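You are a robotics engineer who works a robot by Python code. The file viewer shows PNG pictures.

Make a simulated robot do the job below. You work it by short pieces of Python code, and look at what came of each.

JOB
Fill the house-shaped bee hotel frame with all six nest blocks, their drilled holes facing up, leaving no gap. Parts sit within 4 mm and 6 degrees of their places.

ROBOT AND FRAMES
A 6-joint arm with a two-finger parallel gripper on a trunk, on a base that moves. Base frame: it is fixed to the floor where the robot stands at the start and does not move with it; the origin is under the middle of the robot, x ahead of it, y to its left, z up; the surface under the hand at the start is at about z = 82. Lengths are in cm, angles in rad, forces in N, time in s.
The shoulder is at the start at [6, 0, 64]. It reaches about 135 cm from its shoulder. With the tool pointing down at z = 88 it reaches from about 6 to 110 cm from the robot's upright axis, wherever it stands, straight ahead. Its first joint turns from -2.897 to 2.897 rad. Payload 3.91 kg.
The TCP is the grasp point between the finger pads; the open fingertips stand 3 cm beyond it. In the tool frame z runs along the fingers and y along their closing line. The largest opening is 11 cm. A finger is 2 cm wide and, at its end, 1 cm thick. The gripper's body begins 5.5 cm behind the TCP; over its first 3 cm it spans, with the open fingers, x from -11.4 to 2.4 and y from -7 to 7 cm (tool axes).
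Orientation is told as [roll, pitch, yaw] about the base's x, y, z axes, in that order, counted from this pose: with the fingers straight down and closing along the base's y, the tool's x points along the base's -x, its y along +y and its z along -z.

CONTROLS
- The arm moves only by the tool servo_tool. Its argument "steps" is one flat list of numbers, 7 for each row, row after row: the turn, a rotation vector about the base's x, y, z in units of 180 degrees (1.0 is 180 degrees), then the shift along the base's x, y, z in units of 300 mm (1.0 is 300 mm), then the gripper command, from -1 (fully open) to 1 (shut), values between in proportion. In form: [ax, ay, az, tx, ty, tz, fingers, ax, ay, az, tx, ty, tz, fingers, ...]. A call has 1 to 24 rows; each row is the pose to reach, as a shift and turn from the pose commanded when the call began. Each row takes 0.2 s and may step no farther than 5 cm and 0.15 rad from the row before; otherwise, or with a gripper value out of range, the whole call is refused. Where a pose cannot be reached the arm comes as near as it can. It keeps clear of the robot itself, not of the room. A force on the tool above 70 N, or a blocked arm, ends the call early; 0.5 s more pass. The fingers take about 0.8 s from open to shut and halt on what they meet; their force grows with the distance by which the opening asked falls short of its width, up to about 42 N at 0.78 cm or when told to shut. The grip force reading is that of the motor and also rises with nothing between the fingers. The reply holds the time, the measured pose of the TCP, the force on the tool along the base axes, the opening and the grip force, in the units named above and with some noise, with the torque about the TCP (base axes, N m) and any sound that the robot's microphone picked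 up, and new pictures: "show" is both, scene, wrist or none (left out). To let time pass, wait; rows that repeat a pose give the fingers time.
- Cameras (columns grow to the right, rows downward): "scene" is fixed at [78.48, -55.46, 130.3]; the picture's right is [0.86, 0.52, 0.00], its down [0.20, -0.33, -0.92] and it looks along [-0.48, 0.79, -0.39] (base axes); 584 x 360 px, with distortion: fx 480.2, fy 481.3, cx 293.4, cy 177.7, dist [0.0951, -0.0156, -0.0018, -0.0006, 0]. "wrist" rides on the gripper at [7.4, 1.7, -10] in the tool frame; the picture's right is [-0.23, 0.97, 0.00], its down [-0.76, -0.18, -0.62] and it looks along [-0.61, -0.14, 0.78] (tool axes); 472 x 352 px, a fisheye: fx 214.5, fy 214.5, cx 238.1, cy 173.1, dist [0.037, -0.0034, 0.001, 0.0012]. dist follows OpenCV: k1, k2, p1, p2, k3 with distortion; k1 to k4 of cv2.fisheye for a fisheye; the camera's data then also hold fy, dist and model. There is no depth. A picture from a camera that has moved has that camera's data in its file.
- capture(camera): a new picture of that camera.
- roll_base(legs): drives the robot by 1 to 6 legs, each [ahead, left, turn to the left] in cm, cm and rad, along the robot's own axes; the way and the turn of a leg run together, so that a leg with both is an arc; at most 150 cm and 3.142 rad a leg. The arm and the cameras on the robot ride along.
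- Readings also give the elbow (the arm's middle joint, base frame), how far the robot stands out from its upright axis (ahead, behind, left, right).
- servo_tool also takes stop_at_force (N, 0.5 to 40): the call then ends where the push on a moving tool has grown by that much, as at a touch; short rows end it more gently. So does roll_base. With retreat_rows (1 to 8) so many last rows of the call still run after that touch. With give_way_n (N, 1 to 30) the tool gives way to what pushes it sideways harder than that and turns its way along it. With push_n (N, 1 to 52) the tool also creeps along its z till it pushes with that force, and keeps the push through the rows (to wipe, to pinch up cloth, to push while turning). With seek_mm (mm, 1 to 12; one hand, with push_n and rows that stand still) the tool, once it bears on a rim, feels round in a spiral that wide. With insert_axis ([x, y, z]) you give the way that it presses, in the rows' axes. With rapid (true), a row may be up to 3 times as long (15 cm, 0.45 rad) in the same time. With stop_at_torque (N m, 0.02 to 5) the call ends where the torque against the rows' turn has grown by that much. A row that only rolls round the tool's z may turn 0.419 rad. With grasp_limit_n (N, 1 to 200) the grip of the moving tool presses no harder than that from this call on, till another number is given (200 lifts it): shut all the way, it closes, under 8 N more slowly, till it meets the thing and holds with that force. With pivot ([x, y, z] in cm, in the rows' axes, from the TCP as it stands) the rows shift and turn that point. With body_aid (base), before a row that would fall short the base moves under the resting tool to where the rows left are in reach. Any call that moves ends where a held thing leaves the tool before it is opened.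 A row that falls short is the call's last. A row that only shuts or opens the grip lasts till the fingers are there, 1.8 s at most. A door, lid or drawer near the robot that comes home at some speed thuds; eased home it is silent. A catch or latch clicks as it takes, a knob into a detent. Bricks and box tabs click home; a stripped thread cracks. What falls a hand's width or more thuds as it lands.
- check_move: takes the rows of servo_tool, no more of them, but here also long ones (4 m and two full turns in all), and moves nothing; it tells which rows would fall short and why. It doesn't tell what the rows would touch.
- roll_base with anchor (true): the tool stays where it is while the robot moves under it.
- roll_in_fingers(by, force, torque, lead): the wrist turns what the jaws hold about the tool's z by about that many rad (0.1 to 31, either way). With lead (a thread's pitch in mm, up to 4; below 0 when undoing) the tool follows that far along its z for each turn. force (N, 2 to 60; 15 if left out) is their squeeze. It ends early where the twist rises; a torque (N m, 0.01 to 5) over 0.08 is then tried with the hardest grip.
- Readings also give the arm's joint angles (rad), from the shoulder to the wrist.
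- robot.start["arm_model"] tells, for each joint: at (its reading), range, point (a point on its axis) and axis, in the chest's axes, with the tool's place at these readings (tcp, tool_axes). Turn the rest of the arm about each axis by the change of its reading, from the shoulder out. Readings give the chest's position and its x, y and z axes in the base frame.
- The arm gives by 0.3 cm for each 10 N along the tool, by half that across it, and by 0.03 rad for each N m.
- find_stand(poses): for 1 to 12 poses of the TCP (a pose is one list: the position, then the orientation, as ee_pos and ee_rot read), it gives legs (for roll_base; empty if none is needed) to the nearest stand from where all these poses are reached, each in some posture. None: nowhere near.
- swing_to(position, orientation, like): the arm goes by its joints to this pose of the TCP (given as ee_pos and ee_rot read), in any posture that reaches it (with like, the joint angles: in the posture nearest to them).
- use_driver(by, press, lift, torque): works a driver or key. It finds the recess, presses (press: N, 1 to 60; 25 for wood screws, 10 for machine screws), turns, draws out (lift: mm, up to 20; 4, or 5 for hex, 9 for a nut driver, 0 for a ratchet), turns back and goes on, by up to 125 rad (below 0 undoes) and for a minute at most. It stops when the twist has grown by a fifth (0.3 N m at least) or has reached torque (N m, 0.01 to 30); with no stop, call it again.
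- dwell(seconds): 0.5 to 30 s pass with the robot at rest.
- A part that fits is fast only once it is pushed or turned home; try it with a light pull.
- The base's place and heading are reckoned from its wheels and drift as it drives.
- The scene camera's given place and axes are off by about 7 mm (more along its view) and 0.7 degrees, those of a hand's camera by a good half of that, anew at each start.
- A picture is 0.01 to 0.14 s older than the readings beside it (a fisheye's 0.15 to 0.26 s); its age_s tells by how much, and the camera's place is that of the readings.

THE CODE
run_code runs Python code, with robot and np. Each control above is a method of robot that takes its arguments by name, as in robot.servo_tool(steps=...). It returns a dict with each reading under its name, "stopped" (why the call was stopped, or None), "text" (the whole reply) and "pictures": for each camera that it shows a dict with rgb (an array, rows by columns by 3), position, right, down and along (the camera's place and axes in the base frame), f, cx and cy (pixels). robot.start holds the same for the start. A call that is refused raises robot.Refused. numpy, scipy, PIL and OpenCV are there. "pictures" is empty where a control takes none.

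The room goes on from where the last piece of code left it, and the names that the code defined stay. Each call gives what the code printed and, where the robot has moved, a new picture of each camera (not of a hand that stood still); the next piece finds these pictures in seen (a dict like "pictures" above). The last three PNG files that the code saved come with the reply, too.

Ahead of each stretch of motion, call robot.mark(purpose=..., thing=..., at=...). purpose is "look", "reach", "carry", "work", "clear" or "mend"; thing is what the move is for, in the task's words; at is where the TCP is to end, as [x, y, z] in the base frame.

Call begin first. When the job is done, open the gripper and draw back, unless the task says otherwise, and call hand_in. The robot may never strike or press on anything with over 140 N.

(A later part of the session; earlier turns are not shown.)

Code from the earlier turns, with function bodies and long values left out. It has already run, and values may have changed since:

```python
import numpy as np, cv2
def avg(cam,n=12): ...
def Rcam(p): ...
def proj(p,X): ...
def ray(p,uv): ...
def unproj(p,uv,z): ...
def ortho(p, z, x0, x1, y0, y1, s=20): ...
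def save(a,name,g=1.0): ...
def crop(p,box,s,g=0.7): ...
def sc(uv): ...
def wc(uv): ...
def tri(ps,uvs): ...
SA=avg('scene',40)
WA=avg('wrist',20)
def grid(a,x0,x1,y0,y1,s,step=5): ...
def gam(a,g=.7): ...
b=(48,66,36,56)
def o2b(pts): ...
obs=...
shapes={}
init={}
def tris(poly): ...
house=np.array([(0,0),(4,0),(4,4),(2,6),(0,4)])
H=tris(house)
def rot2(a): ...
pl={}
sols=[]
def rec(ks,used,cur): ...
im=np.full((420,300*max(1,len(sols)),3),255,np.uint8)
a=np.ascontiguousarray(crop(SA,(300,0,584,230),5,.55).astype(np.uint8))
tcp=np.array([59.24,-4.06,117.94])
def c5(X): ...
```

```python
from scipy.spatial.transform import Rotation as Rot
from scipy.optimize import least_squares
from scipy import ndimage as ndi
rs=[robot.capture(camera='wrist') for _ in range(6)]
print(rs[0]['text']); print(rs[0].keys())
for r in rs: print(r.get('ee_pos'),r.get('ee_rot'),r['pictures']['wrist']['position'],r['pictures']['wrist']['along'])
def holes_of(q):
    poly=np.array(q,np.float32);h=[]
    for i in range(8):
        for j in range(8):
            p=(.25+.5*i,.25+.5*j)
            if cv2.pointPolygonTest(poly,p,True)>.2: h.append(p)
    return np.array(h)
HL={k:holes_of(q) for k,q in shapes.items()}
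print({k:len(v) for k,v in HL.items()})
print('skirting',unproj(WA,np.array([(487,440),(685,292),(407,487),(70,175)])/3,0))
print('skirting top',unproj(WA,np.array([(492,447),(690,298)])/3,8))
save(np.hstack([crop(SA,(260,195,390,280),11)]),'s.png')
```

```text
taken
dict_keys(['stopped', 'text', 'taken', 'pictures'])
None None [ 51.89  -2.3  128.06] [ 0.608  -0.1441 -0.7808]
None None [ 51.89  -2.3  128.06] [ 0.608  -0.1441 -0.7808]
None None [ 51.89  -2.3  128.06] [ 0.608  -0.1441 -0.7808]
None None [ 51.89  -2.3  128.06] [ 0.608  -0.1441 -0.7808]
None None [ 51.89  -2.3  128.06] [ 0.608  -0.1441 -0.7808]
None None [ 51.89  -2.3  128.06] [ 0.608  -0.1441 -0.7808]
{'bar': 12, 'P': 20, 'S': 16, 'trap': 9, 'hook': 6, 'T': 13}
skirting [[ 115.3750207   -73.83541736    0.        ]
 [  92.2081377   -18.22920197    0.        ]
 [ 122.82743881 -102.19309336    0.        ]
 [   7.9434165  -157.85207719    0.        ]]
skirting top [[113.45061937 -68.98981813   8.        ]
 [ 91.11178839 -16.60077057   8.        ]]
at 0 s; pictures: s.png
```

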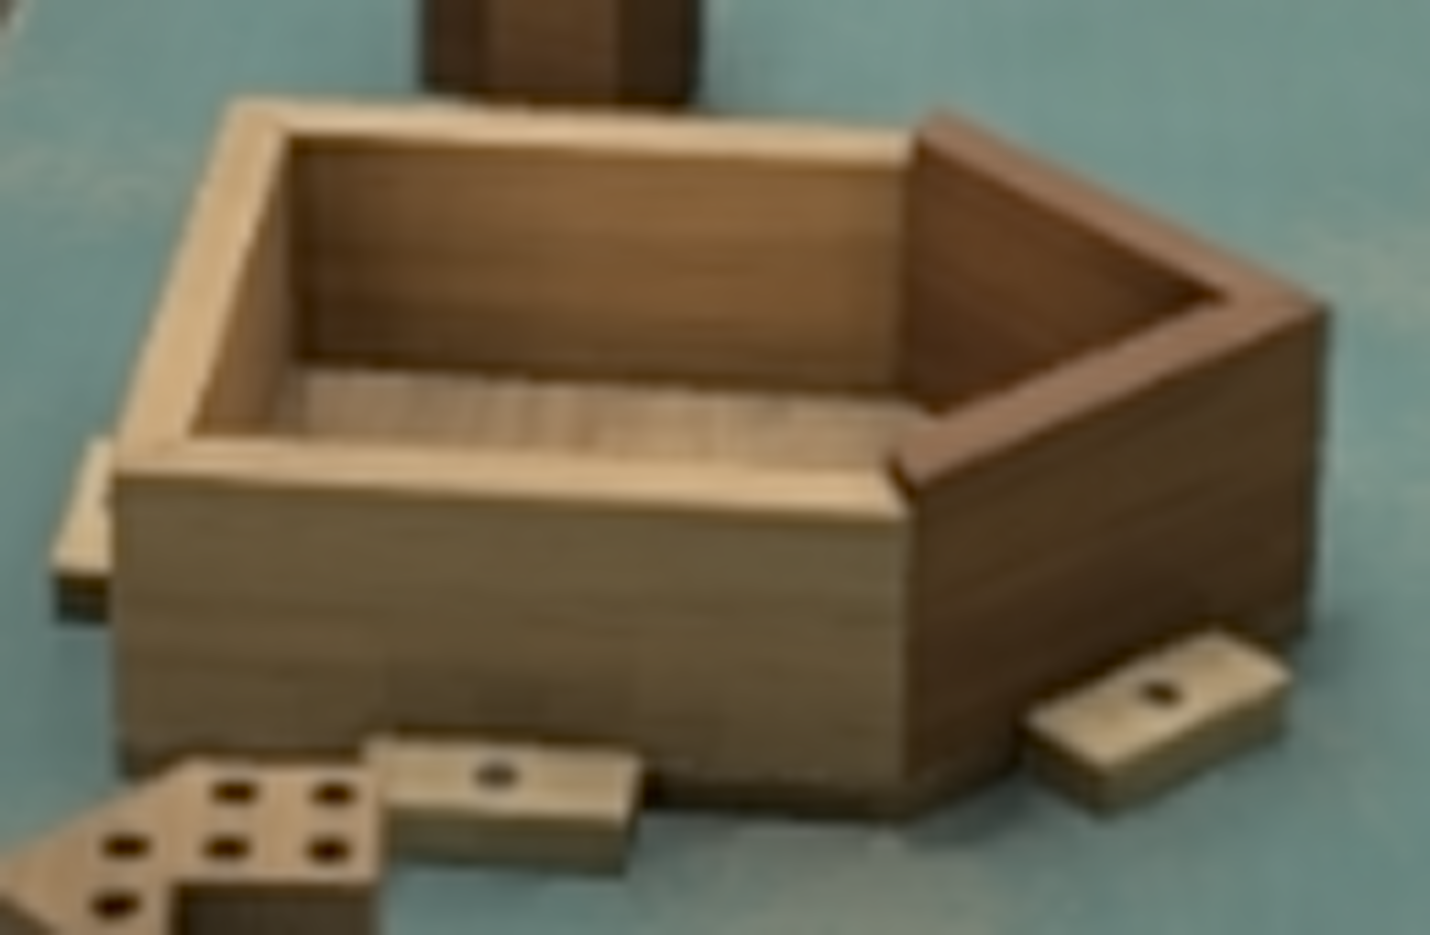

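```python
lib=r'''
PAR={};PRI={};VIEWS={}
def setp(n,v,s):
    PAR[n]=np.atleast_1d(np.array(v,float)).copy(); PRI[n]=(PAR[n].copy(),np.ones(len(PAR[n]))*s)
def offs(q,d):
    q=np.array(q,float);n=len(q);out=[]
    for i in range(n):
        a=q[i]-q[i-1];b=q[(i+1)%n]-q[i];a/=np.linalg.norm(a);b/=np.linalg.norm(b)
        na=np.array([a[1],-a[0]]);nb=np.array([b[1],-b[0]])
        out.append(q[i]+d*(na+nb)/(1+na@nb))
    return np.array(out)
OFF={k:offs(q,1)-q for k,q in shapes.items()};OFFH=offs(house,1)-house
def cam(v,P=None):
    P=P or PAR;V=VIEWS[v];p=dict(V['p']);R=V['R0']
    d=P['sc'] if p['model']!='fisheye' else P['wc']
    if 'v_'+v in P: d=d+P['v_'+v]
    R2=Rot.from_rotvec(d[:3]).as_matrix().T@R
    p['position']=V['p']['position']+d[3:]@R;p['right'],p['down'],p['along']=R2;return p
def bpose(s,P):
    # state -> rotation, origin of the top face
    b=P[s]
    if len(b)==3:
        z=(P['zf'][0] if s.endswith('_in') else P['zt'][0])+P['h'][0]
        return Rot.from_euler('z',b[2]).as_matrix(),np.array([b[0],b[1],z])
    return (Rot.from_rotvec([b[4],b[5],0])*Rot.from_euler('z',b[2])).as_matrix(),np.array([b[0],b[1],b[3]])
def bpts(s,xy,P,dz=0):
    R,t=bpose(s,P);return np.c_[xy,np.full(len(xy),dz)]@R.T+t
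def bverts(s,P):
    k=s.split('_')[0];q=shapes[k]*P['c'][0]-OFF[k]*P['g'][0]
    return np.vstack([bpts(s,q,P),bpts(s,q,P,-P['h'][0])])
def f2b(q,P=None):
    P=P or PAR;f=P['fr'];return np.array(q,float)@rot2(f[2]).T+f[:2]
def fverts(P):
    i=f2b(house*P['c'][0]+OFFH*P['m'][0],P);o=f2b(house*P['c'][0]+OFFH*(P['m'][0]+P['tw'][0]),P)
    z=lambda a,n:np.c_[a,np.full(5,P[n][0])]
    return np.vstack([z(i,'zr'),z(o,'zr'),z(i,'zo'),z(o,'zo'),z(i,'zf'),z(o,'zt')])
FE=[(0,1),(1,2),(4,0),(5,6),(6,7),(9,5),(12,13),(13,14),(17,18),(18,19)]+[(20+i,20+(i+1)%5) for i in range(5)]+[(25+i,25+(i+1)%5) for i in range(5)]+[(5,25),(6,26),(7,27),(18,28),(9,29)]
def verts(s,P): return fverts(P) if s=='fr' else bverts(s,P)
def edges(s):
    if s=='fr': return FE
    n=len(shapes[s.split('_')[0]])
    return [(i,(i+1)%n) for i in range(n)]+[(n+i,n+(i+1)%n) for i in range(n)]+[(i,n+i) for i in range(n)]
def inpoly(q,X):
    x,y=X[...,0],X[...,1];r=np.zeros(x.shape,bool)
    for i in range(len(q)):
        a,b=q[i-1],q[i]
        if a[1]!=b[1]: r^=((a[1]>y)!=(b[1]>y))&(x<(b[0]-a[0])*(y-a[1])/(b[1]-a[1])+a[0])
    return r
def Rtool(rpy): return Rot.from_euler('xyz',rpy).as_matrix()@np.diag([-1.,1,-1])
def visible(v,X,grow=0):
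    V=VIEWS[v];p=cam(v);d=p['position']-X;L=np.linalg.norm(d,axis=1);d/=L[:,None]
    ts=np.r_[np.arange(.25,14,.15),np.arange(14,45,.5)];Q=X[:,None]+d[:,None]*ts[None,:,None];hit=np.zeros(Q.shape[:2],bool)
    for s in V['st']:
        k=s.split('_')[0];R,t=bpose(s,PAR);l=(Q-t)@R
        hit|=inpoly(shapes[k]*PAR['c'][0]-OFF[k]*(PAR['g'][0]+.01),l)&(l[...,2]<-.01)&(l[...,2]>-PAR['h'][0])
    F=fverts(PAR);hit|=inpoly(F[5:10],Q)&~inpoly(F[:5],Q)&(Q[...,2]<PAR['zr'][0]-.01)
    if V.get('ee') is not None:
        pos,rpy,op=V['ee'];l=(Q-pos)@Rtool(rpy);ay=np.abs(l[...,1]);m=.15 if p['model']=='fisheye' else .4
        hit|=(np.abs(l[...,0])<1.1+m)&(ay>op/2-m)&(ay<op/2+1.6+m)&(l[...,2]<3+m)&(l[...,2]>-6)
        hit|=(np.abs(l[...,0])<2.6)&(ay<7.3)&(l[...,2]<-5.2)&(l[...,2]>-20)
        if p['model']!='fisheye': hit|=(l[...,0]>-14)&(l[...,0]<9)&(ay<6)&(l[...,2]<-4.5)&(l[...,2]>-30)
    hit&=ts[None]<L[:,None]-1.5
    uv=proj(p,X);hh,ww=p['rgb'].shape[:2]
    ok=~hit.any(1)&(uv[:,0]>4)&(uv[:,0]<ww-5)&(uv[:,1]>4)&(uv[:,1]<hh-5)
    if p['model']=='fisheye': ok&=np.hypot(uv[:,0]-p['cx'],uv[:,1]-p['cy'])<236
    return ok
def samp(img,uv):
    sh=uv.shape[:-1];u=uv.reshape(-1,2)
    return np.stack([ndi.map_coordinates(img[...,c],[u[:,1],u[:,0]],order=3,prefilter=False,mode='nearest') for c in range(3)],-1).reshape(*sh,3)
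def addview(v,p,st,ee=None,sig=None):
    VIEWS[v]=dict(p=p,R0=Rcam(p),st=list(st),ee=ee,sp=np.stack([ndi.spline_filter(p['rgb'][...,c].astype(float)) for c in range(3)],-1),H={},E={})
    if p['model']=='fisheye': setp('v_'+v,np.zeros(6),sig if sig is not None else np.array([.0007]*3+[.02]*3))
def detect(v,rng=2.,hr=.5,only=None):
    V=VIEWS[v];p=cam(v)
    for s in V['st']:
        if only and s not in only: continue
        k=s.split('_')[0];hl=HL[k];c=PAR['c'][0];vis=np.ones(len(hl),bool)
        for o in [(0,0),(.4,0),(-.4,0),(0,.4),(0,-.4)]: vis&=visible(v,bpts(s,hl*c+o,PAR))
        g=np.arange(-.6,.601,.05);G=np.stack(np.meshgrid(g,g),-1).reshape(-1,2);rr=np.hypot(*G.T);idx=[];uvs=[]
        for i in np.where(vis)[0]:
            ctr=hl[i]*c
            for it in range(6):
                I=samp(V['sp'],proj(p,bpts(s,ctr+G,PAR))).mean(-1);bg=np.percentile(I[rr<.6],75);lo=I[rr<.5].min()
                w=np.clip(bg-.25*(bg-lo)-I,0,None)*(rr<.52)
                if w.sum()<=0: break
                ctr=ctr+(w@G)/w.sum()
            if np.linalg.norm(ctr-hl[i]*c)<hr and lo<.75*bg: idx.append(i);uvs.append(proj(p,bpts(s,ctr[None],PAR))[0])
        V['H'][s]=(np.array(idx,int),np.array(uvs).reshape(-1,2))
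    for s in V['st']+['fr']:
        if only and s not in only: continue
        W=verts(s,PAR);I0=[];I1=[];T=[]
        for a,b in edges(s):
            L=np.linalg.norm(np.diff(proj(p,W[[a,b]]),axis=0));n=int(min(L/3,14));Lc=np.linalg.norm(W[a]-W[b])
            if n<2: continue
            e=max(2.5/L,(.9 if s=='fr' else .25)/Lc)
            if e>=.5: continue
            for t in np.linspace(e,1-e,n): I0.append(a);I1.append(b);T.append(t)
        V['E'][s]=None
        if not T: continue
        I0,I1,T=map(np.array,(I0,I1,T));X=W[I0]+(W[I1]-W[I0])*T[:,None];ok=visible(v,X)
        if not ok.any(): continue
        I0,I1,T,X=I0[ok],I1[ok],T[ok],X[ok];uv=proj(p,X);d=proj(p,X+(W[I1]-W[I0])*.01)-uv;d/=np.linalg.norm(d,axis=1)[:,None];N=np.c_[-d[:,1],d[:,0]]
        o=np.arange(-rng-.5,rng+.501,.1)
        pr=np.mean([samp(V['sp'],uv[:,None]+N[:,None]*o[None,:,None]+d[:,None]*j) for j in(-1,0,1)],0)
        gr=np.linalg.norm(pr[:,10:]-pr[:,:-10],axis=-1);oo=o[5:-5];j=gr.argmax(1);gm=gr.max(1)
        ok=(j>0)&(j<len(oo)-1)&(gm>9);jj=np.clip(j,1,len(oo)-2);r=np.arange(len(j));a,b,c=gr[r,jj-1],gr[r,jj],gr[r,jj+1]
        off=oo[jj]+.1*.5*(a-c)/np.minimum(a-2*b+c,-1e-9)
        if ok.any(): V['E'][s]=(I0[ok],I1[ok],T[ok],(uv+N*off[:,None])[ok],N[ok],np.clip(gm[ok]/30,.3,1))
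def resid(P,views,parts=False,only=None):
    out={};cache={}
    for v in views:
        V=VIEWS[v];p=cam(v,P);Xs=[];sl=[]
        for s,(i,uv) in V['H'].items():
            if len(i) and (not only or s in only): Xs.append(bpts(s,HL[s.split('_')[0]][i]*P['c'][0],P));sl.append(('H',s))
        for s,E in V['E'].items():
            if E is None or (only and s not in only): continue
            if s not in cache: cache[s]=verts(s,P)
            W=cache[s];Xs.append(W[E[0]]+(W[E[1]]-W[E[0]])*E[2][:,None]);sl.append(('E',s))
        if not Xs: continue
        U=proj(p,np.vstack(Xs));n=0
        for X,(t,s) in zip(Xs,sl):
            u=U[n:n+len(X)];n+=len(X)
            if t=='H': out[v,t,s]=(u-V['H'][s][1]).ravel()/.2
            else: E=V['E'][s];out[v,t,s]=((u-E[3])*E[4]).sum(1)*E[5]/.45
    return out if parts else np.concatenate(list(out.values()))
def fit(names=None,views=None,only=None,show=True):
    names=names or list(PAR);views=views or list(VIEWS);ix=np.cumsum([0]+[len(PAR[n]) for n in names])
    def un(x):
        P=dict(PAR)
        for i,n in enumerate(names): P[n]=x[ix[i]:ix[i+1]]
        return P
    m=np.concatenate([PRI[n][0] for n in names]);sg=np.concatenate([PRI[n][1] for n in names])
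    def f(x):
        r=resid(un(x),views,only=only);r=np.sign(r)*np.sqrt(np.log1p(r*r));return np.r_[r,(x-m)/sg]
    r=least_squares(f,np.concatenate([PAR[n] for n in names]),x_scale='jac',max_nfev=15,ftol=1e-5)
    PAR.update({n:v.copy() for n,v in un(r.x).items()});sd=np.sqrt(np.diag(np.linalg.inv(r.jac.T@r.jac)))
    if show:
        for i,n in enumerate(names):
            if not n.startswith('v_') or show>1: print(n,PAR[n].round(3),'+-',sd[ix[i]:ix[i+1]].round(3))
def report(views=None):
    for v in views or VIEWS:
        print(v,' '.join('%s%s:%d/%.2f'%(t,s,len(r),np.median(np.abs(r))*(.2 if t=='H' else .45)) for (_,t,s),r in resid(PAR,[v],True).items()))
def overlay(v,box,s,g=.7,extra=None):
    V=VIEWS[v];p=cam(v);a=np.ascontiguousarray(crop(p,box,s,g).astype(np.uint8));cv=lambda uv:np.round((uv+.5-box[:2])*s-.5).astype(int)
    for st in V['st']+['fr']:
        W=verts(st,PAR);X=np.vstack([W[i]+(W[j]-W[i])*np.linspace(0,1,14)[:,None] for i,j in edges(st)]);X=X[visible(v,X)]
        if st!='fr':
            h=bpts(st,HL[st.split('_')[0]]*PAR['c'][0],PAR);X=np.vstack([X,h[visible(v,h)]])
        if len(X):
            for u in cv(proj(p,X)): cv2.circle(a,tuple(u.tolist()),1,(255,0,0) if st!='fr' else (0,255,255),-1)
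    if extra is not None:
        for u in cv(proj(p,extra)): cv2.circle(a,tuple(u.tolist()),2,(255,255,0),-1)
    return a
'''
exec(lib)
setp('sc',np.zeros(6),np.array([.012]*3+[.6,.6,1.]));setp('wc',np.zeros(6),np.array([.007]*3+[.35,.35,.5]))
setp('zt',81.9,1);setp('h',7,1);setp('c',2.78,.3);setp('g',.05,.2);setp('m',.1,.3);setp('tw',1.,.3);setp('zr',87.6,1);setp('zo',87.9,1);setp('zf',82.6,1)
for k in shapes: setp(k+'_0',init[k],np.array([3,3,.3]))
def s11(uv): return (np.array(uv,float)+.5)/11-.5+[260,195]
fi=np.vstack([unproj(SA,s11([(288,135),(190,437)]),87.6),unproj(SA,s11([(1225,293)]),87.9)]);print(fi)
a=np.arctan2(*(fi[2]-fi[:2].mean(0))[1::-1])-np.pi/2;print(np.degrees(a),np.linalg.norm(fi[1]-fi[0]),np.linalg.norm(fi[2]-fi[:2].mean(0)))
setp('fr',[*(fi[:2].mean(0)[:2]-rot2(a)@[2*2.78,-.1]),a],np.array([3,3,.3]))
ST={k:k+'_0' for k in shapes}
ee0=(np.array(robot.start['ee_pos']),np.array(robot.start['ee_rot']),11.)
addview('s0',SA,ST.values(),ee0);addview('w0',WA,ST.values(),ee0)
for rng in(3,2,1.5):
    for v in VIEWS: detect(v,rng,.6)
    fit(show=rng==1.5)
report()
save(overlay('s0',(240,155,500,360),6),'s.png');save(overlay('w0',(200,0,472,140),6),'w.png')
```

```text
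[[32.77306117 17.33117909 87.6       ]
 [37.20885066  7.2198239  87.6       ]
 [49.8303054  19.95199042 87.9       ]]
-62.64718986341803 11.041545740250646 16.710020206908602
sc [ 0.002  0.009  0.012 -0.139 -0.009  0.229] +- [0.001 0.005 0.002 0.401 0.316 0.68 ]
wc [-0.008  0.007 -0.002 -0.062  0.03   0.064] +- [0.003 0.004 0.004 0.311 0.303 0.391]
zt [81.697] +- [0.427]
h [6.988] +- [0.078]
c [2.791] +- [0.031]
g [0.035] +- [0.006]
m [0.037] +- [0.023]
tw [1.192] +- [0.026]
zr [87.583] +- [0.383]
zo [88.171] +- [0.379]
zf [82.665] +- [0.421]
bar_0 [68.586 10.685  0.651] +- [0.384 0.39  0.006]
P_0 [61.058 25.173  0.876] +- [0.405 0.498 0.006]
S_0 [28.439 28.507  0.126] +- [0.533 0.559 0.007]
trap_0 [63.075 -0.129  0.214] +- [0.353 0.336 0.006]
hook_0 [43.599 -7.824  0.505] +- [0.38  0.336 0.009]
T_0 [53.486 40.712  0.503] +- [0.459 0.644 0.008]
fr [32.967 18.33  -1.168] +- [0.476 0.462 0.006]
s0 Hbar_0:24/0.05 HP_0:40/0.06 HS_0:32/0.11 Htrap_0:18/0.04 Hhook_0:12/0.10 HT_0:26/0.11 Ebar_0:69/0.10 EP_0:74/0.14 ES_0:54/0.21 Etrap_0:77/0.11 Ehook_0:98/0.25 ET_0:65/0.13 Efr:184/0.08
w0 Hbar_0:22/0.02 HP_0:40/0.04 Htrap_0:18/0.06 Ebar_0:47/0.06 EP_0:60/0.08 Etrap_0:35/0.14 ET_0:6/0.07 Efr:20/0.19
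at 0 s; pictures: s.png, w.png
```

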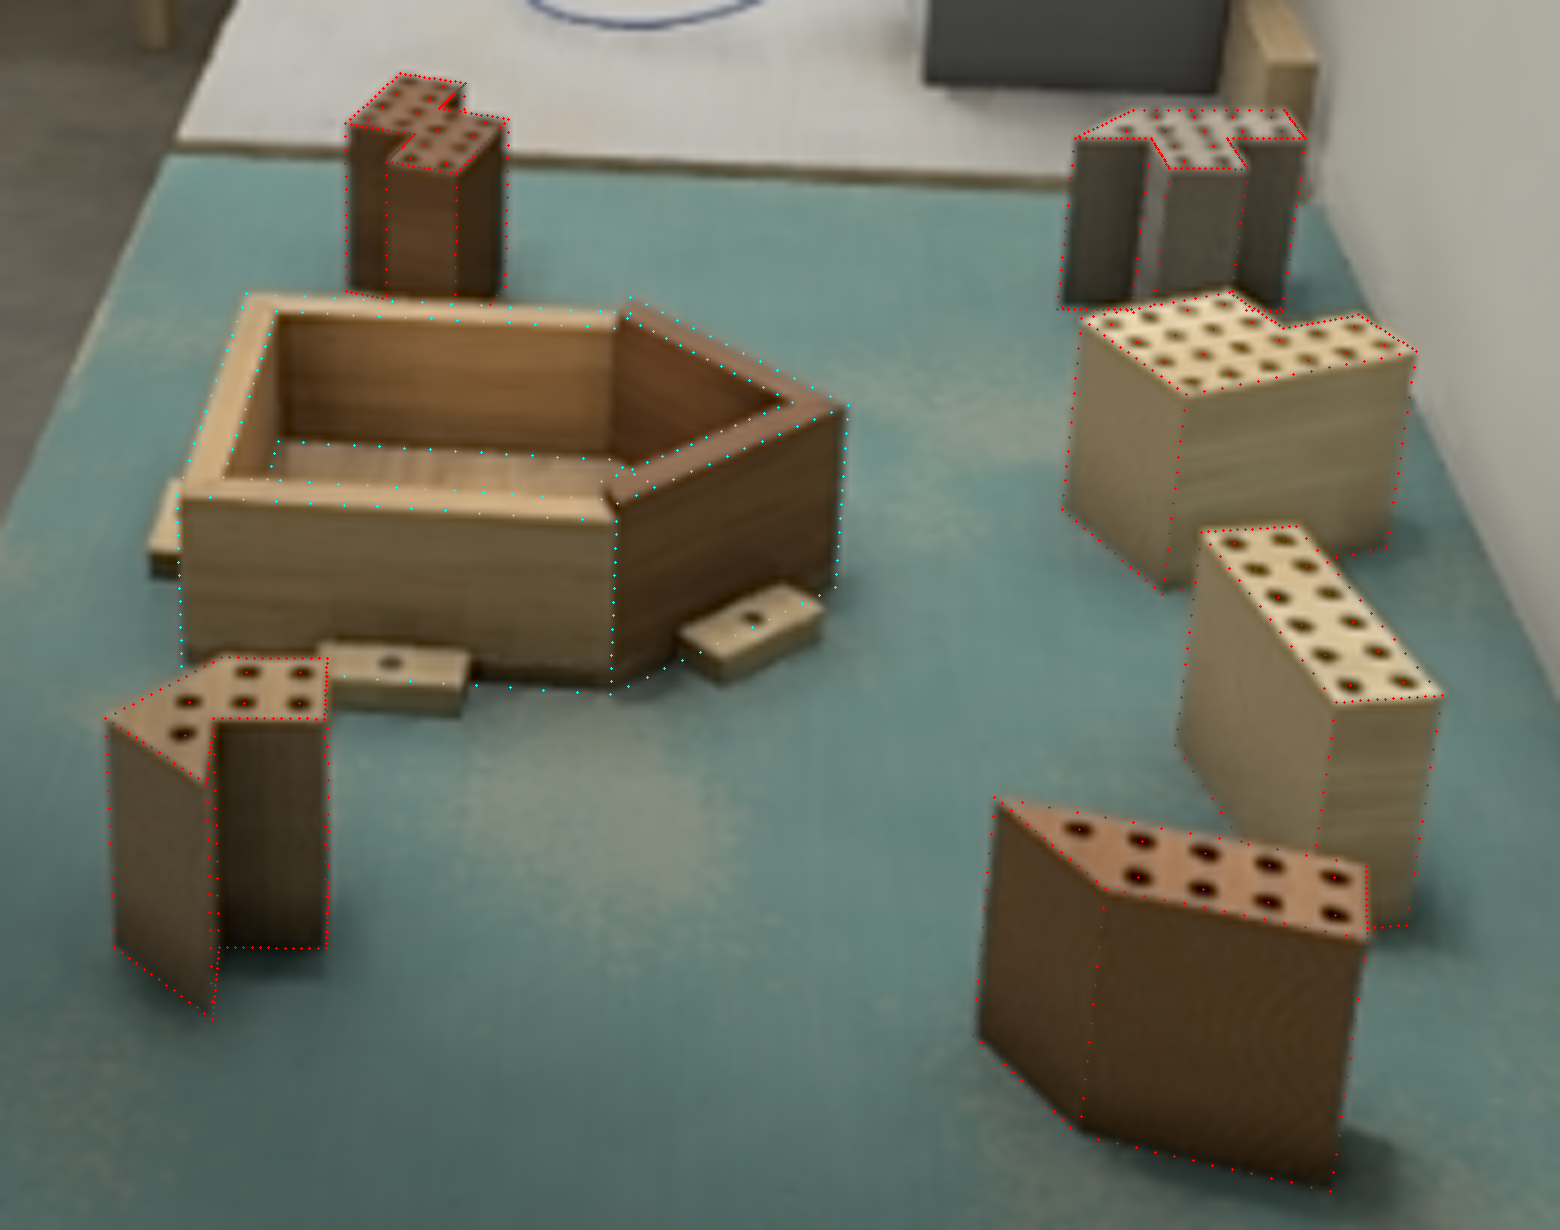

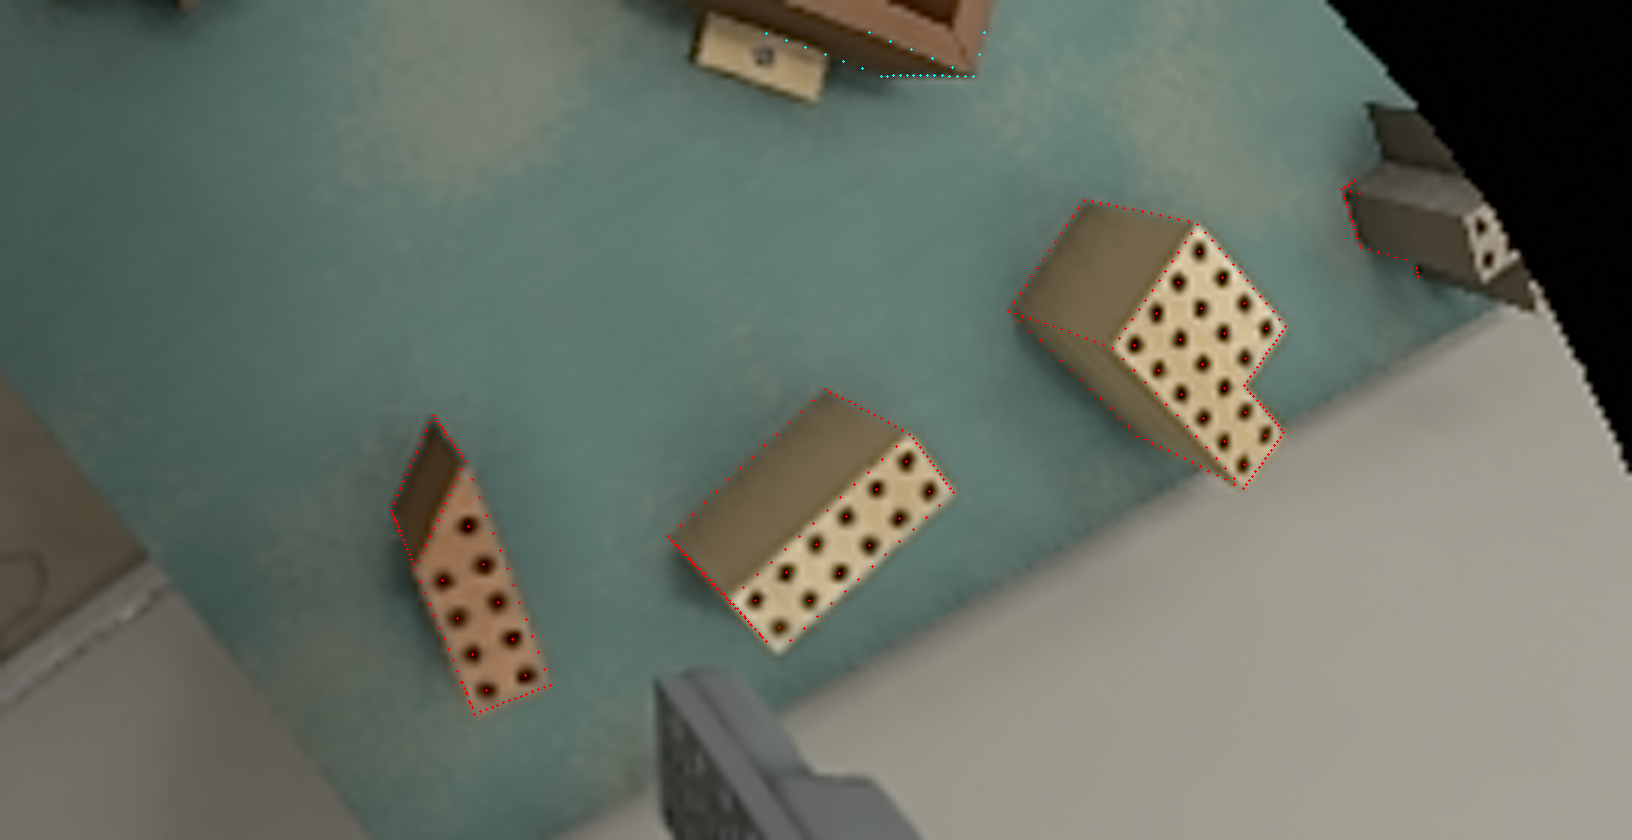

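```python
SOL=sols[0]
NW=np.array([np.cos(np.radians(22.9)),np.sin(np.radians(22.9))])
def RT(yaw,pitch=0): return Rot.from_euler('z',yaw)*Rot.from_euler('y',pitch)   # relative to the straight-down pose
def hull(pos,R):
    pts=[(x,y,z) for x in(-2.4,2.4) for y in(-7,7) for z in(5.5,14)]+[(11.4,y,5.3) for y in(-5,5)]+[(15,y,z) for y in(-5,5) for z in(9,16)]+[(-7.4+a,1.7+b,10+c) for a in(-2.2,2.2) for b in(-2,2) for c in(-1,2)]
    return pos+R.apply(np.array(pts,float))
def wallgap(pos,R): return 76.-(hull(pos,R)[:,:2]@NW).max()
# grasp: point in the block's cells, yaw against the block's axis, pitch, depth, width in cells
GR={'P':((1,1.54),90,0,1.6,2),'S':((1.5,1.0),0,0,1.6,2),'hook':((1.48,1.5),-180,0,1.2,1),'T':((1.5,1),180,np.radians(16),1.45,2),'trap':((1.8,.5),-180,0,1.6,1),'bar':((.5,1.5),90,0,1.1,1)}
def grasp_pose(k):
    g,dy,pt,dep,w=GR[k];s=ST[k];tip=bpts(s,np.array([g])*PAR['c'][0],PAR,-dep)[0];yaw=PAR[s][2]+np.radians(dy);R=RT(yaw,pt)
    return tip+R.apply([0,0,3.]),yaw,pt
def target(k,du=0,dv=0):
    r,i,j=SOL[k];return np.r_[f2b(np.array([i,j])*PAR['c'][0]+[du,dv]),PAR['fr'][2]+r*np.pi/2]
def wrap(a): return (a+np.pi)%(2*np.pi)-np.pi
for k in GR:
    p,y,pt=grasp_pose(k);t=target(k);dy=t[2]-PAR[ST[k]][2];pp=np.r_[t[:2]+rot2(dy)@(p[:2]-PAR[ST[k]][:2]),p[2]+1]
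    print(k,p.round(2),np.degrees(y).round(1),'wall',wallgap(p,RT(y,pt)).round(1),'j7',(np.arctan2(p[1],p[0]-6)-y).round(2),'place',pp.round(2),np.degrees(wrap(y+dy)).round(1),'low',hull(p,RT(y,pt))[:,2].min().round(1))
CMD=dict(pos=np.array(robot.start['ee_pos']),yaw=0.,pitch=0.,roll=0.,op=11.)
def RC(c): return RT(c['yaw'],c['pitch'])*Rot.from_euler('x',c['roll'])
def vec(c): return np.r_[c['pos'],c['yaw'],c['pitch'],c['roll'],c['op']]
def unvec(v): return dict(pos=v[:3].copy(),yaw=v[3],pitch=v[4],roll=v[5],op=v[6])
def rows_of(V,c=None):
    c=c or CMD;R0=RC(c);out=[]
    for v in V: out+=list((RC(unvec(v))*R0.inv()).as_rotvec()/np.pi)+list((v[:3]-c['pos'])/30)+[float(np.clip(1-2*v[6]/11,-1,1))]
    return [float(x) for x in out]
def plan(way,smooth=.12,vmax=4.2,wmax=.143,ramp=2.5,start=None):
    W=np.array([vec(CMD) if start is None else start]+list(way),float)
    cost=lambda D:np.maximum(np.linalg.norm(D[:,:3],axis=1)/vmax,np.linalg.norm(D[:,3:6],axis=1)/wmax)
    L=np.r_[0,np.cumsum(np.maximum(cost(np.diff(W,axis=0)),1e-6))];t=np.linspace(0,L[-1],801)
    D=np.stack([np.interp(t,L,W[:,i]) for i in range(7)],1)
    if len(W)>2 and smooth:
        n=400;E=np.vstack([2*D[0]-D[n:0:-1],D,2*D[-1]-D[-2:-n-2:-1]]);D=ndi.gaussian_filter1d(E,min(smooth*800/L[-1]*5,90),axis=0)[n:-n]
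    L=np.r_[0,np.cumsum(np.maximum(cost(np.diff(D,axis=0)),1e-9))]
    for N in range(2,200):
        sp=np.minimum(1,np.minimum(np.arange(1,N+1),np.arange(N,0,-1))/ramp)
        if sp.sum()>=L[-1]: break
    s=np.cumsum(sp)/sp.sum()*L[-1];V=np.stack([np.interp(s,L,D[:,i]) for i in range(7)],1);V[-1]=W[-1];return V
LAST=robot.start
def run(V,**kw):
    global CMD,LAST
    n=int(np.ceil(len(V)/24))
    for part in np.array_split(np.array(V),n):
        r=robot.servo_tool(steps=rows_of(part),**kw);LAST=r
        if r['stopped']:
            print('STOPPED',r['text']);return r
        CMD=unvec(part[-1])
    print({k:r[k] for k in('clock','ee_pos','ee_rot','wrist_force','ft_torque','opening','gripper_force')},'j7',r['joint angles'][-1],'cmd',vec(CMD).round(3));return r
def W_(pos,yaw,pitch=0,op=0,roll=0): return np.r_[pos,yaw,pitch,roll,op]
def pathgap(V): return min(wallgap(v[:3],RC(unvec(v))) for v in V)
p,y,pt=grasp_pose('P')
V=plan([W_([54,12,110],y*.55,0,9.5),W_(p+[0,0,6.5],y,0,8)],smooth=.5);print(len(V),pathgap(V));print(V.round(2))
print(robot.check_move(steps=rows_of(V))['text'])
for k in GR:
    p,y,pt=grasp_pose(k);VV=[W_([50,10,105],y*f,0,8) for f in(.33,.66,1)]+[W_(p+[0,0,8],y,pt,8),W_(p,y,pt,8)]
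    print(k,robot.check_move(steps=rows_of(VV))['text'])
```

```text
P [59.54 30.07 90.08] 140.2 wall 2.1 j7 -1.94 place [38.02 17.45 91.08] 23.1 low 95.4
S [32.24 31.8  90.08] 7.2 wall 18.1 j7 0.75 place [39.37 10.44 91.08] -66.9 low 95.4
hook [45.19 -2.16 90.48] -151.1 wall 25.3 j7 2.58 place [47.31 16.86 91.48] 23.1 low 95.8
T [55.08 44.78 90.12] 208.8 wall 0.7 j7 -2.91 place [46.   14.78 91.12] 23.1 low 92.1
trap [67.69  2.3  90.08] -167.7 wall 3.3 j7 2.96 place [41.73 20.55 91.08] 23.1 low 95.4
bar [67.16 14.86 90.58] 127.3 wall 1.0 j7 -1.98 place [43.6  18.31 91.58] 23.1 low 95.9
19 2.1299342739991687
[[ 5.9020e+01 -3.3900e+00  1.1761e+02  6.0000e-02  0.0000e+00  0.0000e+00
   1.0940e+01]
 [ 5.8580e+01 -2.0500e+00  1.1694e+02  1.7000e-01  0.0000e+00  0.0000e+00
   1.0810e+01]
 [ 5.8040e+01 -3.7000e-01  1.1611e+02  3.1000e-01  0.0000e+00  0.0000e+00
   1.0660e+01]
 [ 5.7490e+01  1.3100e+00  1.1528e+02  4.5000e-01  0.0000e+00  0.0000e+00
   1.0500e+01]
 [ 5.6940e+01  2.9900e+00  1.1445e+02  5.9000e-01  0.0000e+00  0.0000e+00
   1.0340e+01]
 [ 5.6400e+01  4.6700e+00  1.1362e+02  7.3000e-01  0.0000e+00  0.0000e+00
   1.0180e+01]
 [ 5.5890e+01  6.3700e+00  1.1277e+02  8.7000e-01  0.0000e+00  0.0000e+00
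   1.0030e+01]
 [ 5.5430e+01  8.0900e+00  1.1187e+02  1.0100e+00  0.0000e+00  0.0000e+00
   9.8700e+00]
 [ 5.5100e+01  9.8800e+00  1.1089e+02  1.1500e+00  0.0000e+00  0.0000e+00
   9.7000e+00]
 [ 5.4970e+01  1.1760e+01  1.0977e+02  1.2900e+00  0.0000e+00  0.0000e+00
   9.5400e+00]
 [ 5.5080e+01  1.3770e+01  1.0847e+02  1.4300e+00  0.0000e+00  0.0000e+00
   9.3600e+00]
 [ 5.5430e+01  1.5900e+01  1.0701e+02  1.5800e+00  0.0000e+00  0.0000e+00
   9.1800e+00]
 [ 5.5960e+01  1.8120e+01  1.0542e+02  1.7200e+00  0.0000e+00  0.0000e+00
   8.9900e+00]
 [ 5.6600e+01  2.0390e+01  1.0376e+02  1.8600e+00  0.0000e+00  0.0000e+00
   8.8000e+00]
 [ 5.7280e+01  2.2690e+01  1.0206e+02  2.0000e+00  0.0000e+00  0.0000e+00
   8.6100e+00]
 [ 5.7990e+01  2.4990e+01  1.0035e+02  2.1400e+00  0.0000e+00  0.0000e+00
   8.4200e+00]
 [ 5.8690e+01  2.7300e+01  9.8640e+01  2.2800e+00  0.0000e+00  0.0000e+00
   8.2300e+00]
 [ 5.9260e+01  2.9150e+01  9.7270e+01  2.3900e+00  0.0000e+00  0.0000e+00
   8.0800e+00]
 [ 5.9540e+01  3.0070e+01  9.6580e+01  2.4500e+00  0.0000e+00  0.0000e+00
   8.0000e+00]]
every row is in reach
P every row is in reach
S every row is in reach
hook every row is in reach
T would fall short: row 4, 5 (row 4: joint 6 at its end (1 is at the shoulder); short by 26.8 cm and 0.279 rad; another posture of the arm reaches the last pose; with body_aid the robot looks for a place from which the rows are in reach)
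trap would fall short: row 3, 4 (row 3: joint 6 at its end (1 is at the shoulder); short by 0.2 cm and 0.14 rad; another posture of the arm reaches the last pose; with body_aid the robot looks for a place from which the rows are in reach)
bar every row is in reach
at 0 s; pictures: scene, wrist
```

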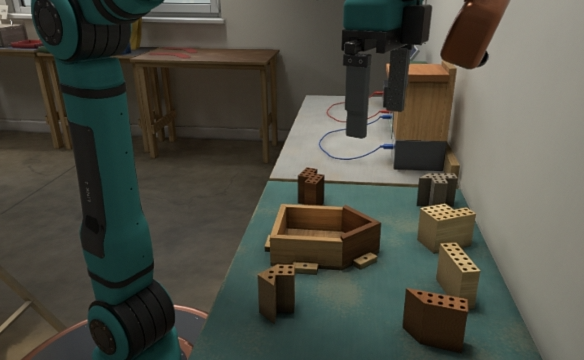

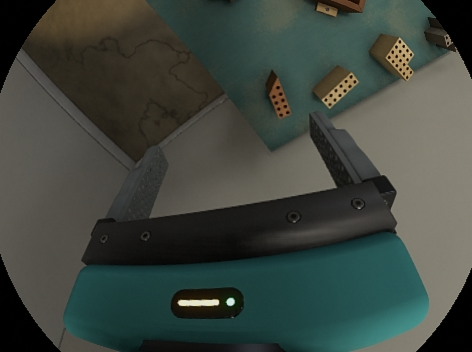

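```python
np.set_printoptions(suppress=True,linewidth=160)
for k,pts in(('T',(16,20,24)),('trap',(0,))):
  for d in pts:
    GR[k]=GR[k][:2]+(np.radians(d),)+GR[k][3:]
    p,y,pt=grasp_pose(k);p0=CMD['pos'];VV=[W_(p0+(p+[0,0,8]-p0)*min(1,f*1.4),y*f,pt*f,8) for f in(.25,.5,.75,1)]+[W_(p,y,pt,8)]
    print(k,d,wallgap(p,RT(y,pt)).round(1),hull(p,RT(y,pt))[:,2].min().round(1),robot.check_move(steps=rows_of(VV))['text'])
# wall position from the table edge / skirting in the calibrated views
pw=cam('w0')
print(unproj(pw,np.array([(487,440),(685,292),(407,487)])/3,0)[:,:2]@NW, unproj(pw,np.array([(818,455),(1000,357),(1340,168)])/3,PAR['zt'][0])[:,:2]@NW)
save(crop(WA,(120,80,320,180),7,.6),'w.png')
```

```text
T 16 0.7 92.1 would fall short: row 4, 5 (row 4: joint 6 at its end (1 is at the shoulder); short by 0.2 cm and 0.367 rad; another posture of the arm reaches the last pose; with body_aid the robot looks for a place from which the rows are in reach)
T 20 1.7 91.1 would fall short: row 4, 5 (row 4: joint 6 at its end (1 is at the shoulder); short by 0.2 cm and 0.367 rad; another posture of the arm reaches the last pose; with body_aid the robot looks for a place from which the rows are in reach)
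T 24 2.8 90.2 would fall short: row 4, 5 (row 4: joint 6 at its end (1 is at the shoulder); short by 0.2 cm and 0.367 rad; another posture of the arm reaches the last pose; with body_aid the robot looks for a place from which the rows are in reach)
trap 0 3.3 95.4 every row is in reach
[79.45048451 79.35304228 75.44938113] [77.03301425 77.36930222 77.41874062]
at 0 s; pictures: scene, wrist, w.png
```

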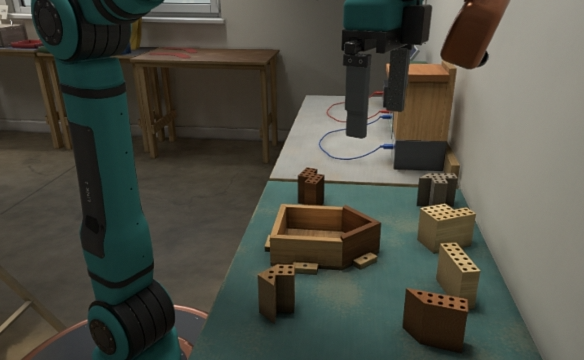

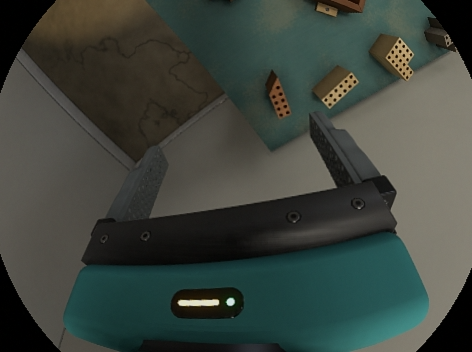

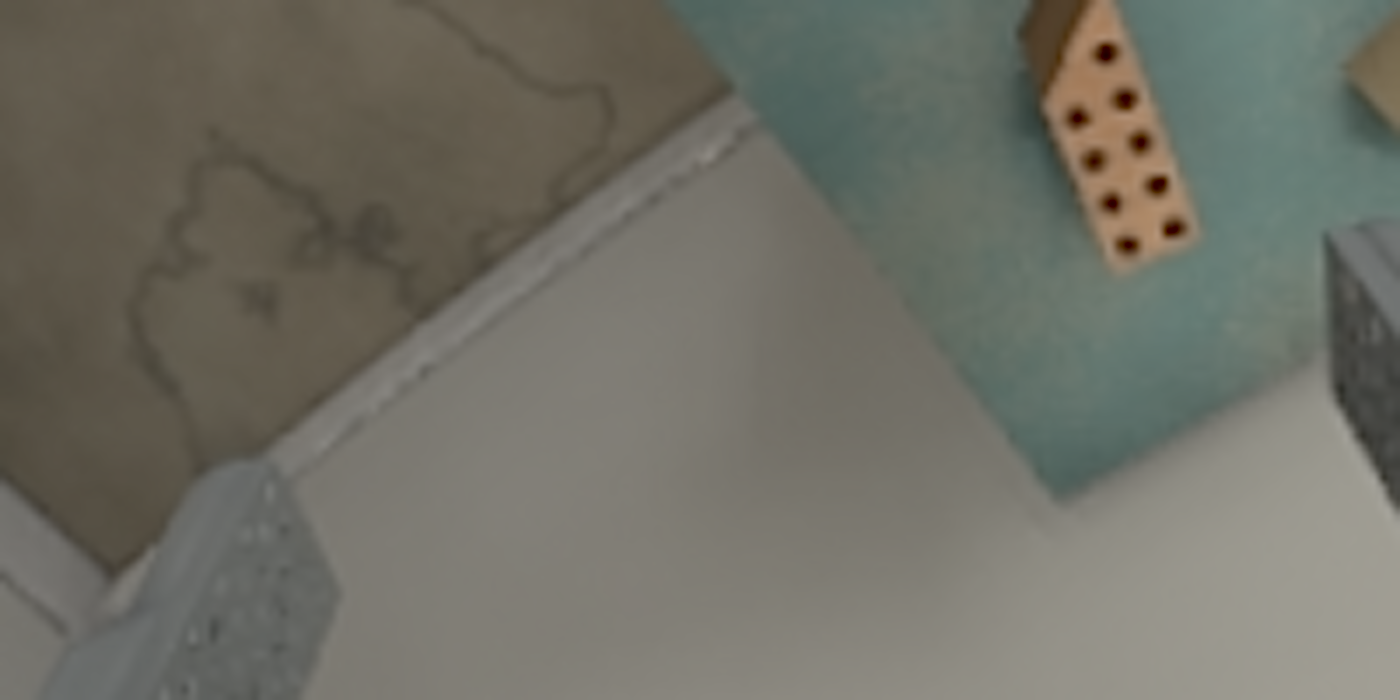

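```python
def rows_of(V,c=None):
    c=c or CMD;R0=RC(c);out=[];prev=np.zeros(3)
    for v in V:
        rv=(RC(unvec(v))*R0.inv()).as_rotvec();a=np.linalg.norm(rv)
        if a>1e-6:
            alt=rv*(a-2*np.pi)/a
            if np.linalg.norm(alt-prev)<np.linalg.norm(rv-prev): rv=alt
        prev=rv;out+=list(rv/np.pi)+list((v[:3]-c['pos'])/30)+[float(np.clip(1-2*v[6]/11,-1,1))]
    return [float(x) for x in out]
def wallgap(pos,R): return 77.2-(hull(pos,R)[:,:2]@NW).max()
k='T'
for d in (24,20,16):
    GR[k]=GR[k][:2]+(np.radians(d),)+GR[k][3:]
    p,y,pt=grasp_pose(k);p0=CMD['pos'];VV=[W_(p0+(p+[0,0,8]-p0)*min(1,f*1.4),y*f,pt*f,8) for f in(.25,.5,.75,1)]+[W_(p,y,pt,8)]
    print(k,d,wallgap(p,RT(y,pt)).round(1),hull(p,RT(y,pt))[:,2].min().round(1),robot.check_move(steps=rows_of(VV))['text'])
```

```text
T 24 4.0 90.2 every row is in reach
T 20 2.9 91.1 every row is in reach
T 16 1.9 92.1 every row is in reach
at 0 s; pictures: scene, wrist
```

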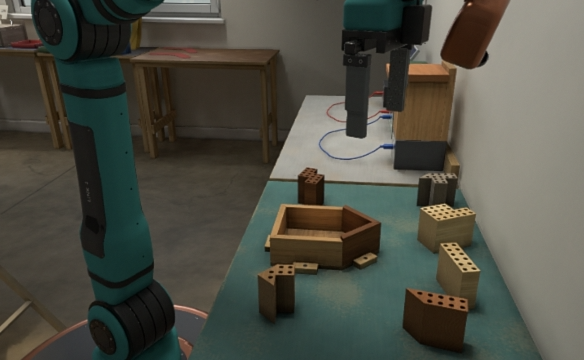

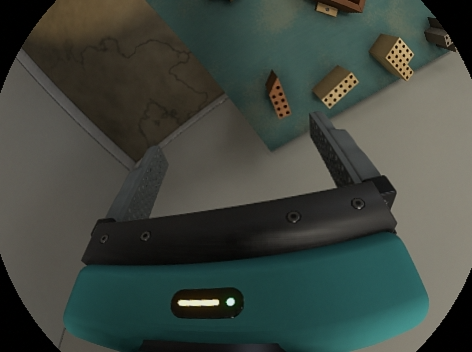

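```python
p,y,pt=grasp_pose('P')
V=plan([W_([54.5,13,109],y*.55,0,9.5),W_(p+[0,0,5.5],y,0,7.6)],smooth=.5);print(len(V),pathgap(V))
robot.mark(purpose='reach',thing='P-shaped nest block',at=[float(x) for x in p])
r=run(V);print(r['text'])
def look(n,scene=True,st=None,N=10):
    ee=(np.array(LAST['ee_pos']),np.array(LAST['ee_rot']),LAST['opening']);st=st or list(ST.values())
    addview('w%s'%n,avg('wrist',N),st,ee)
    if scene: addview('s%s'%n,avg('scene',N),st,ee)
look(1)
print(VIEWS['w1']['p']['position'],VIEWS['w1']['p']['along'])
save(overlay('w1',(0,0,472,352),3),'w.png');save(crop(VIEWS['s1']['p'],(200,0,584,360),3),'s.png')
```

```text
19 3.3299342739991715
{'clock': 5.5, 'ee_pos': [59.45, 30.08, 95.7], 'ee_rot': [-0.004, 0.003, 2.446], 'wrist_force': [-0.4, -0.4, 0.5], 'ft_torque': [-0.03, -0.01, -0.01], 'opening': 7.6, 'gripper_force': 0.1} j7 -1.934 cmd [59.541 30.069 95.585  2.447  0.     0.     7.6  ]
clock: 5.5
ee_pos: [59.45, 30.08, 95.7]
ee_rot: [-0.004, 0.003, 2.446]
wrist_force: [-0.4, -0.4, 0.5]
ft_torque: [-0.03, -0.01, -0.01]
opening: 7.6
gripper_force: 0.1
joint angles: [-0.513, 0.03, 0.0, 1.749, 0.0, 1.358, -1.934]
elbow: [11.69, 3.28, 122.88]
joints allow a turn about the tool's z of: [4.887, -1.047]
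robot x, y, heading: [-0.07, -0.03, -0.001]
stands out: [66.2, 30.5, 39.1, 30.5]
chest position: [6.1, 0.09, 64.0]
chest axes: [[1.0, 0.0, -0.0029], [0.0, 1.0, -0.0011], [0.0029, 0.0011, 1.0]]
[ 63.92  24.   105.76] [-0.3731  0.498  -0.7828]
at 6 s; pictures: scene, wrist, w.png, s.png
```

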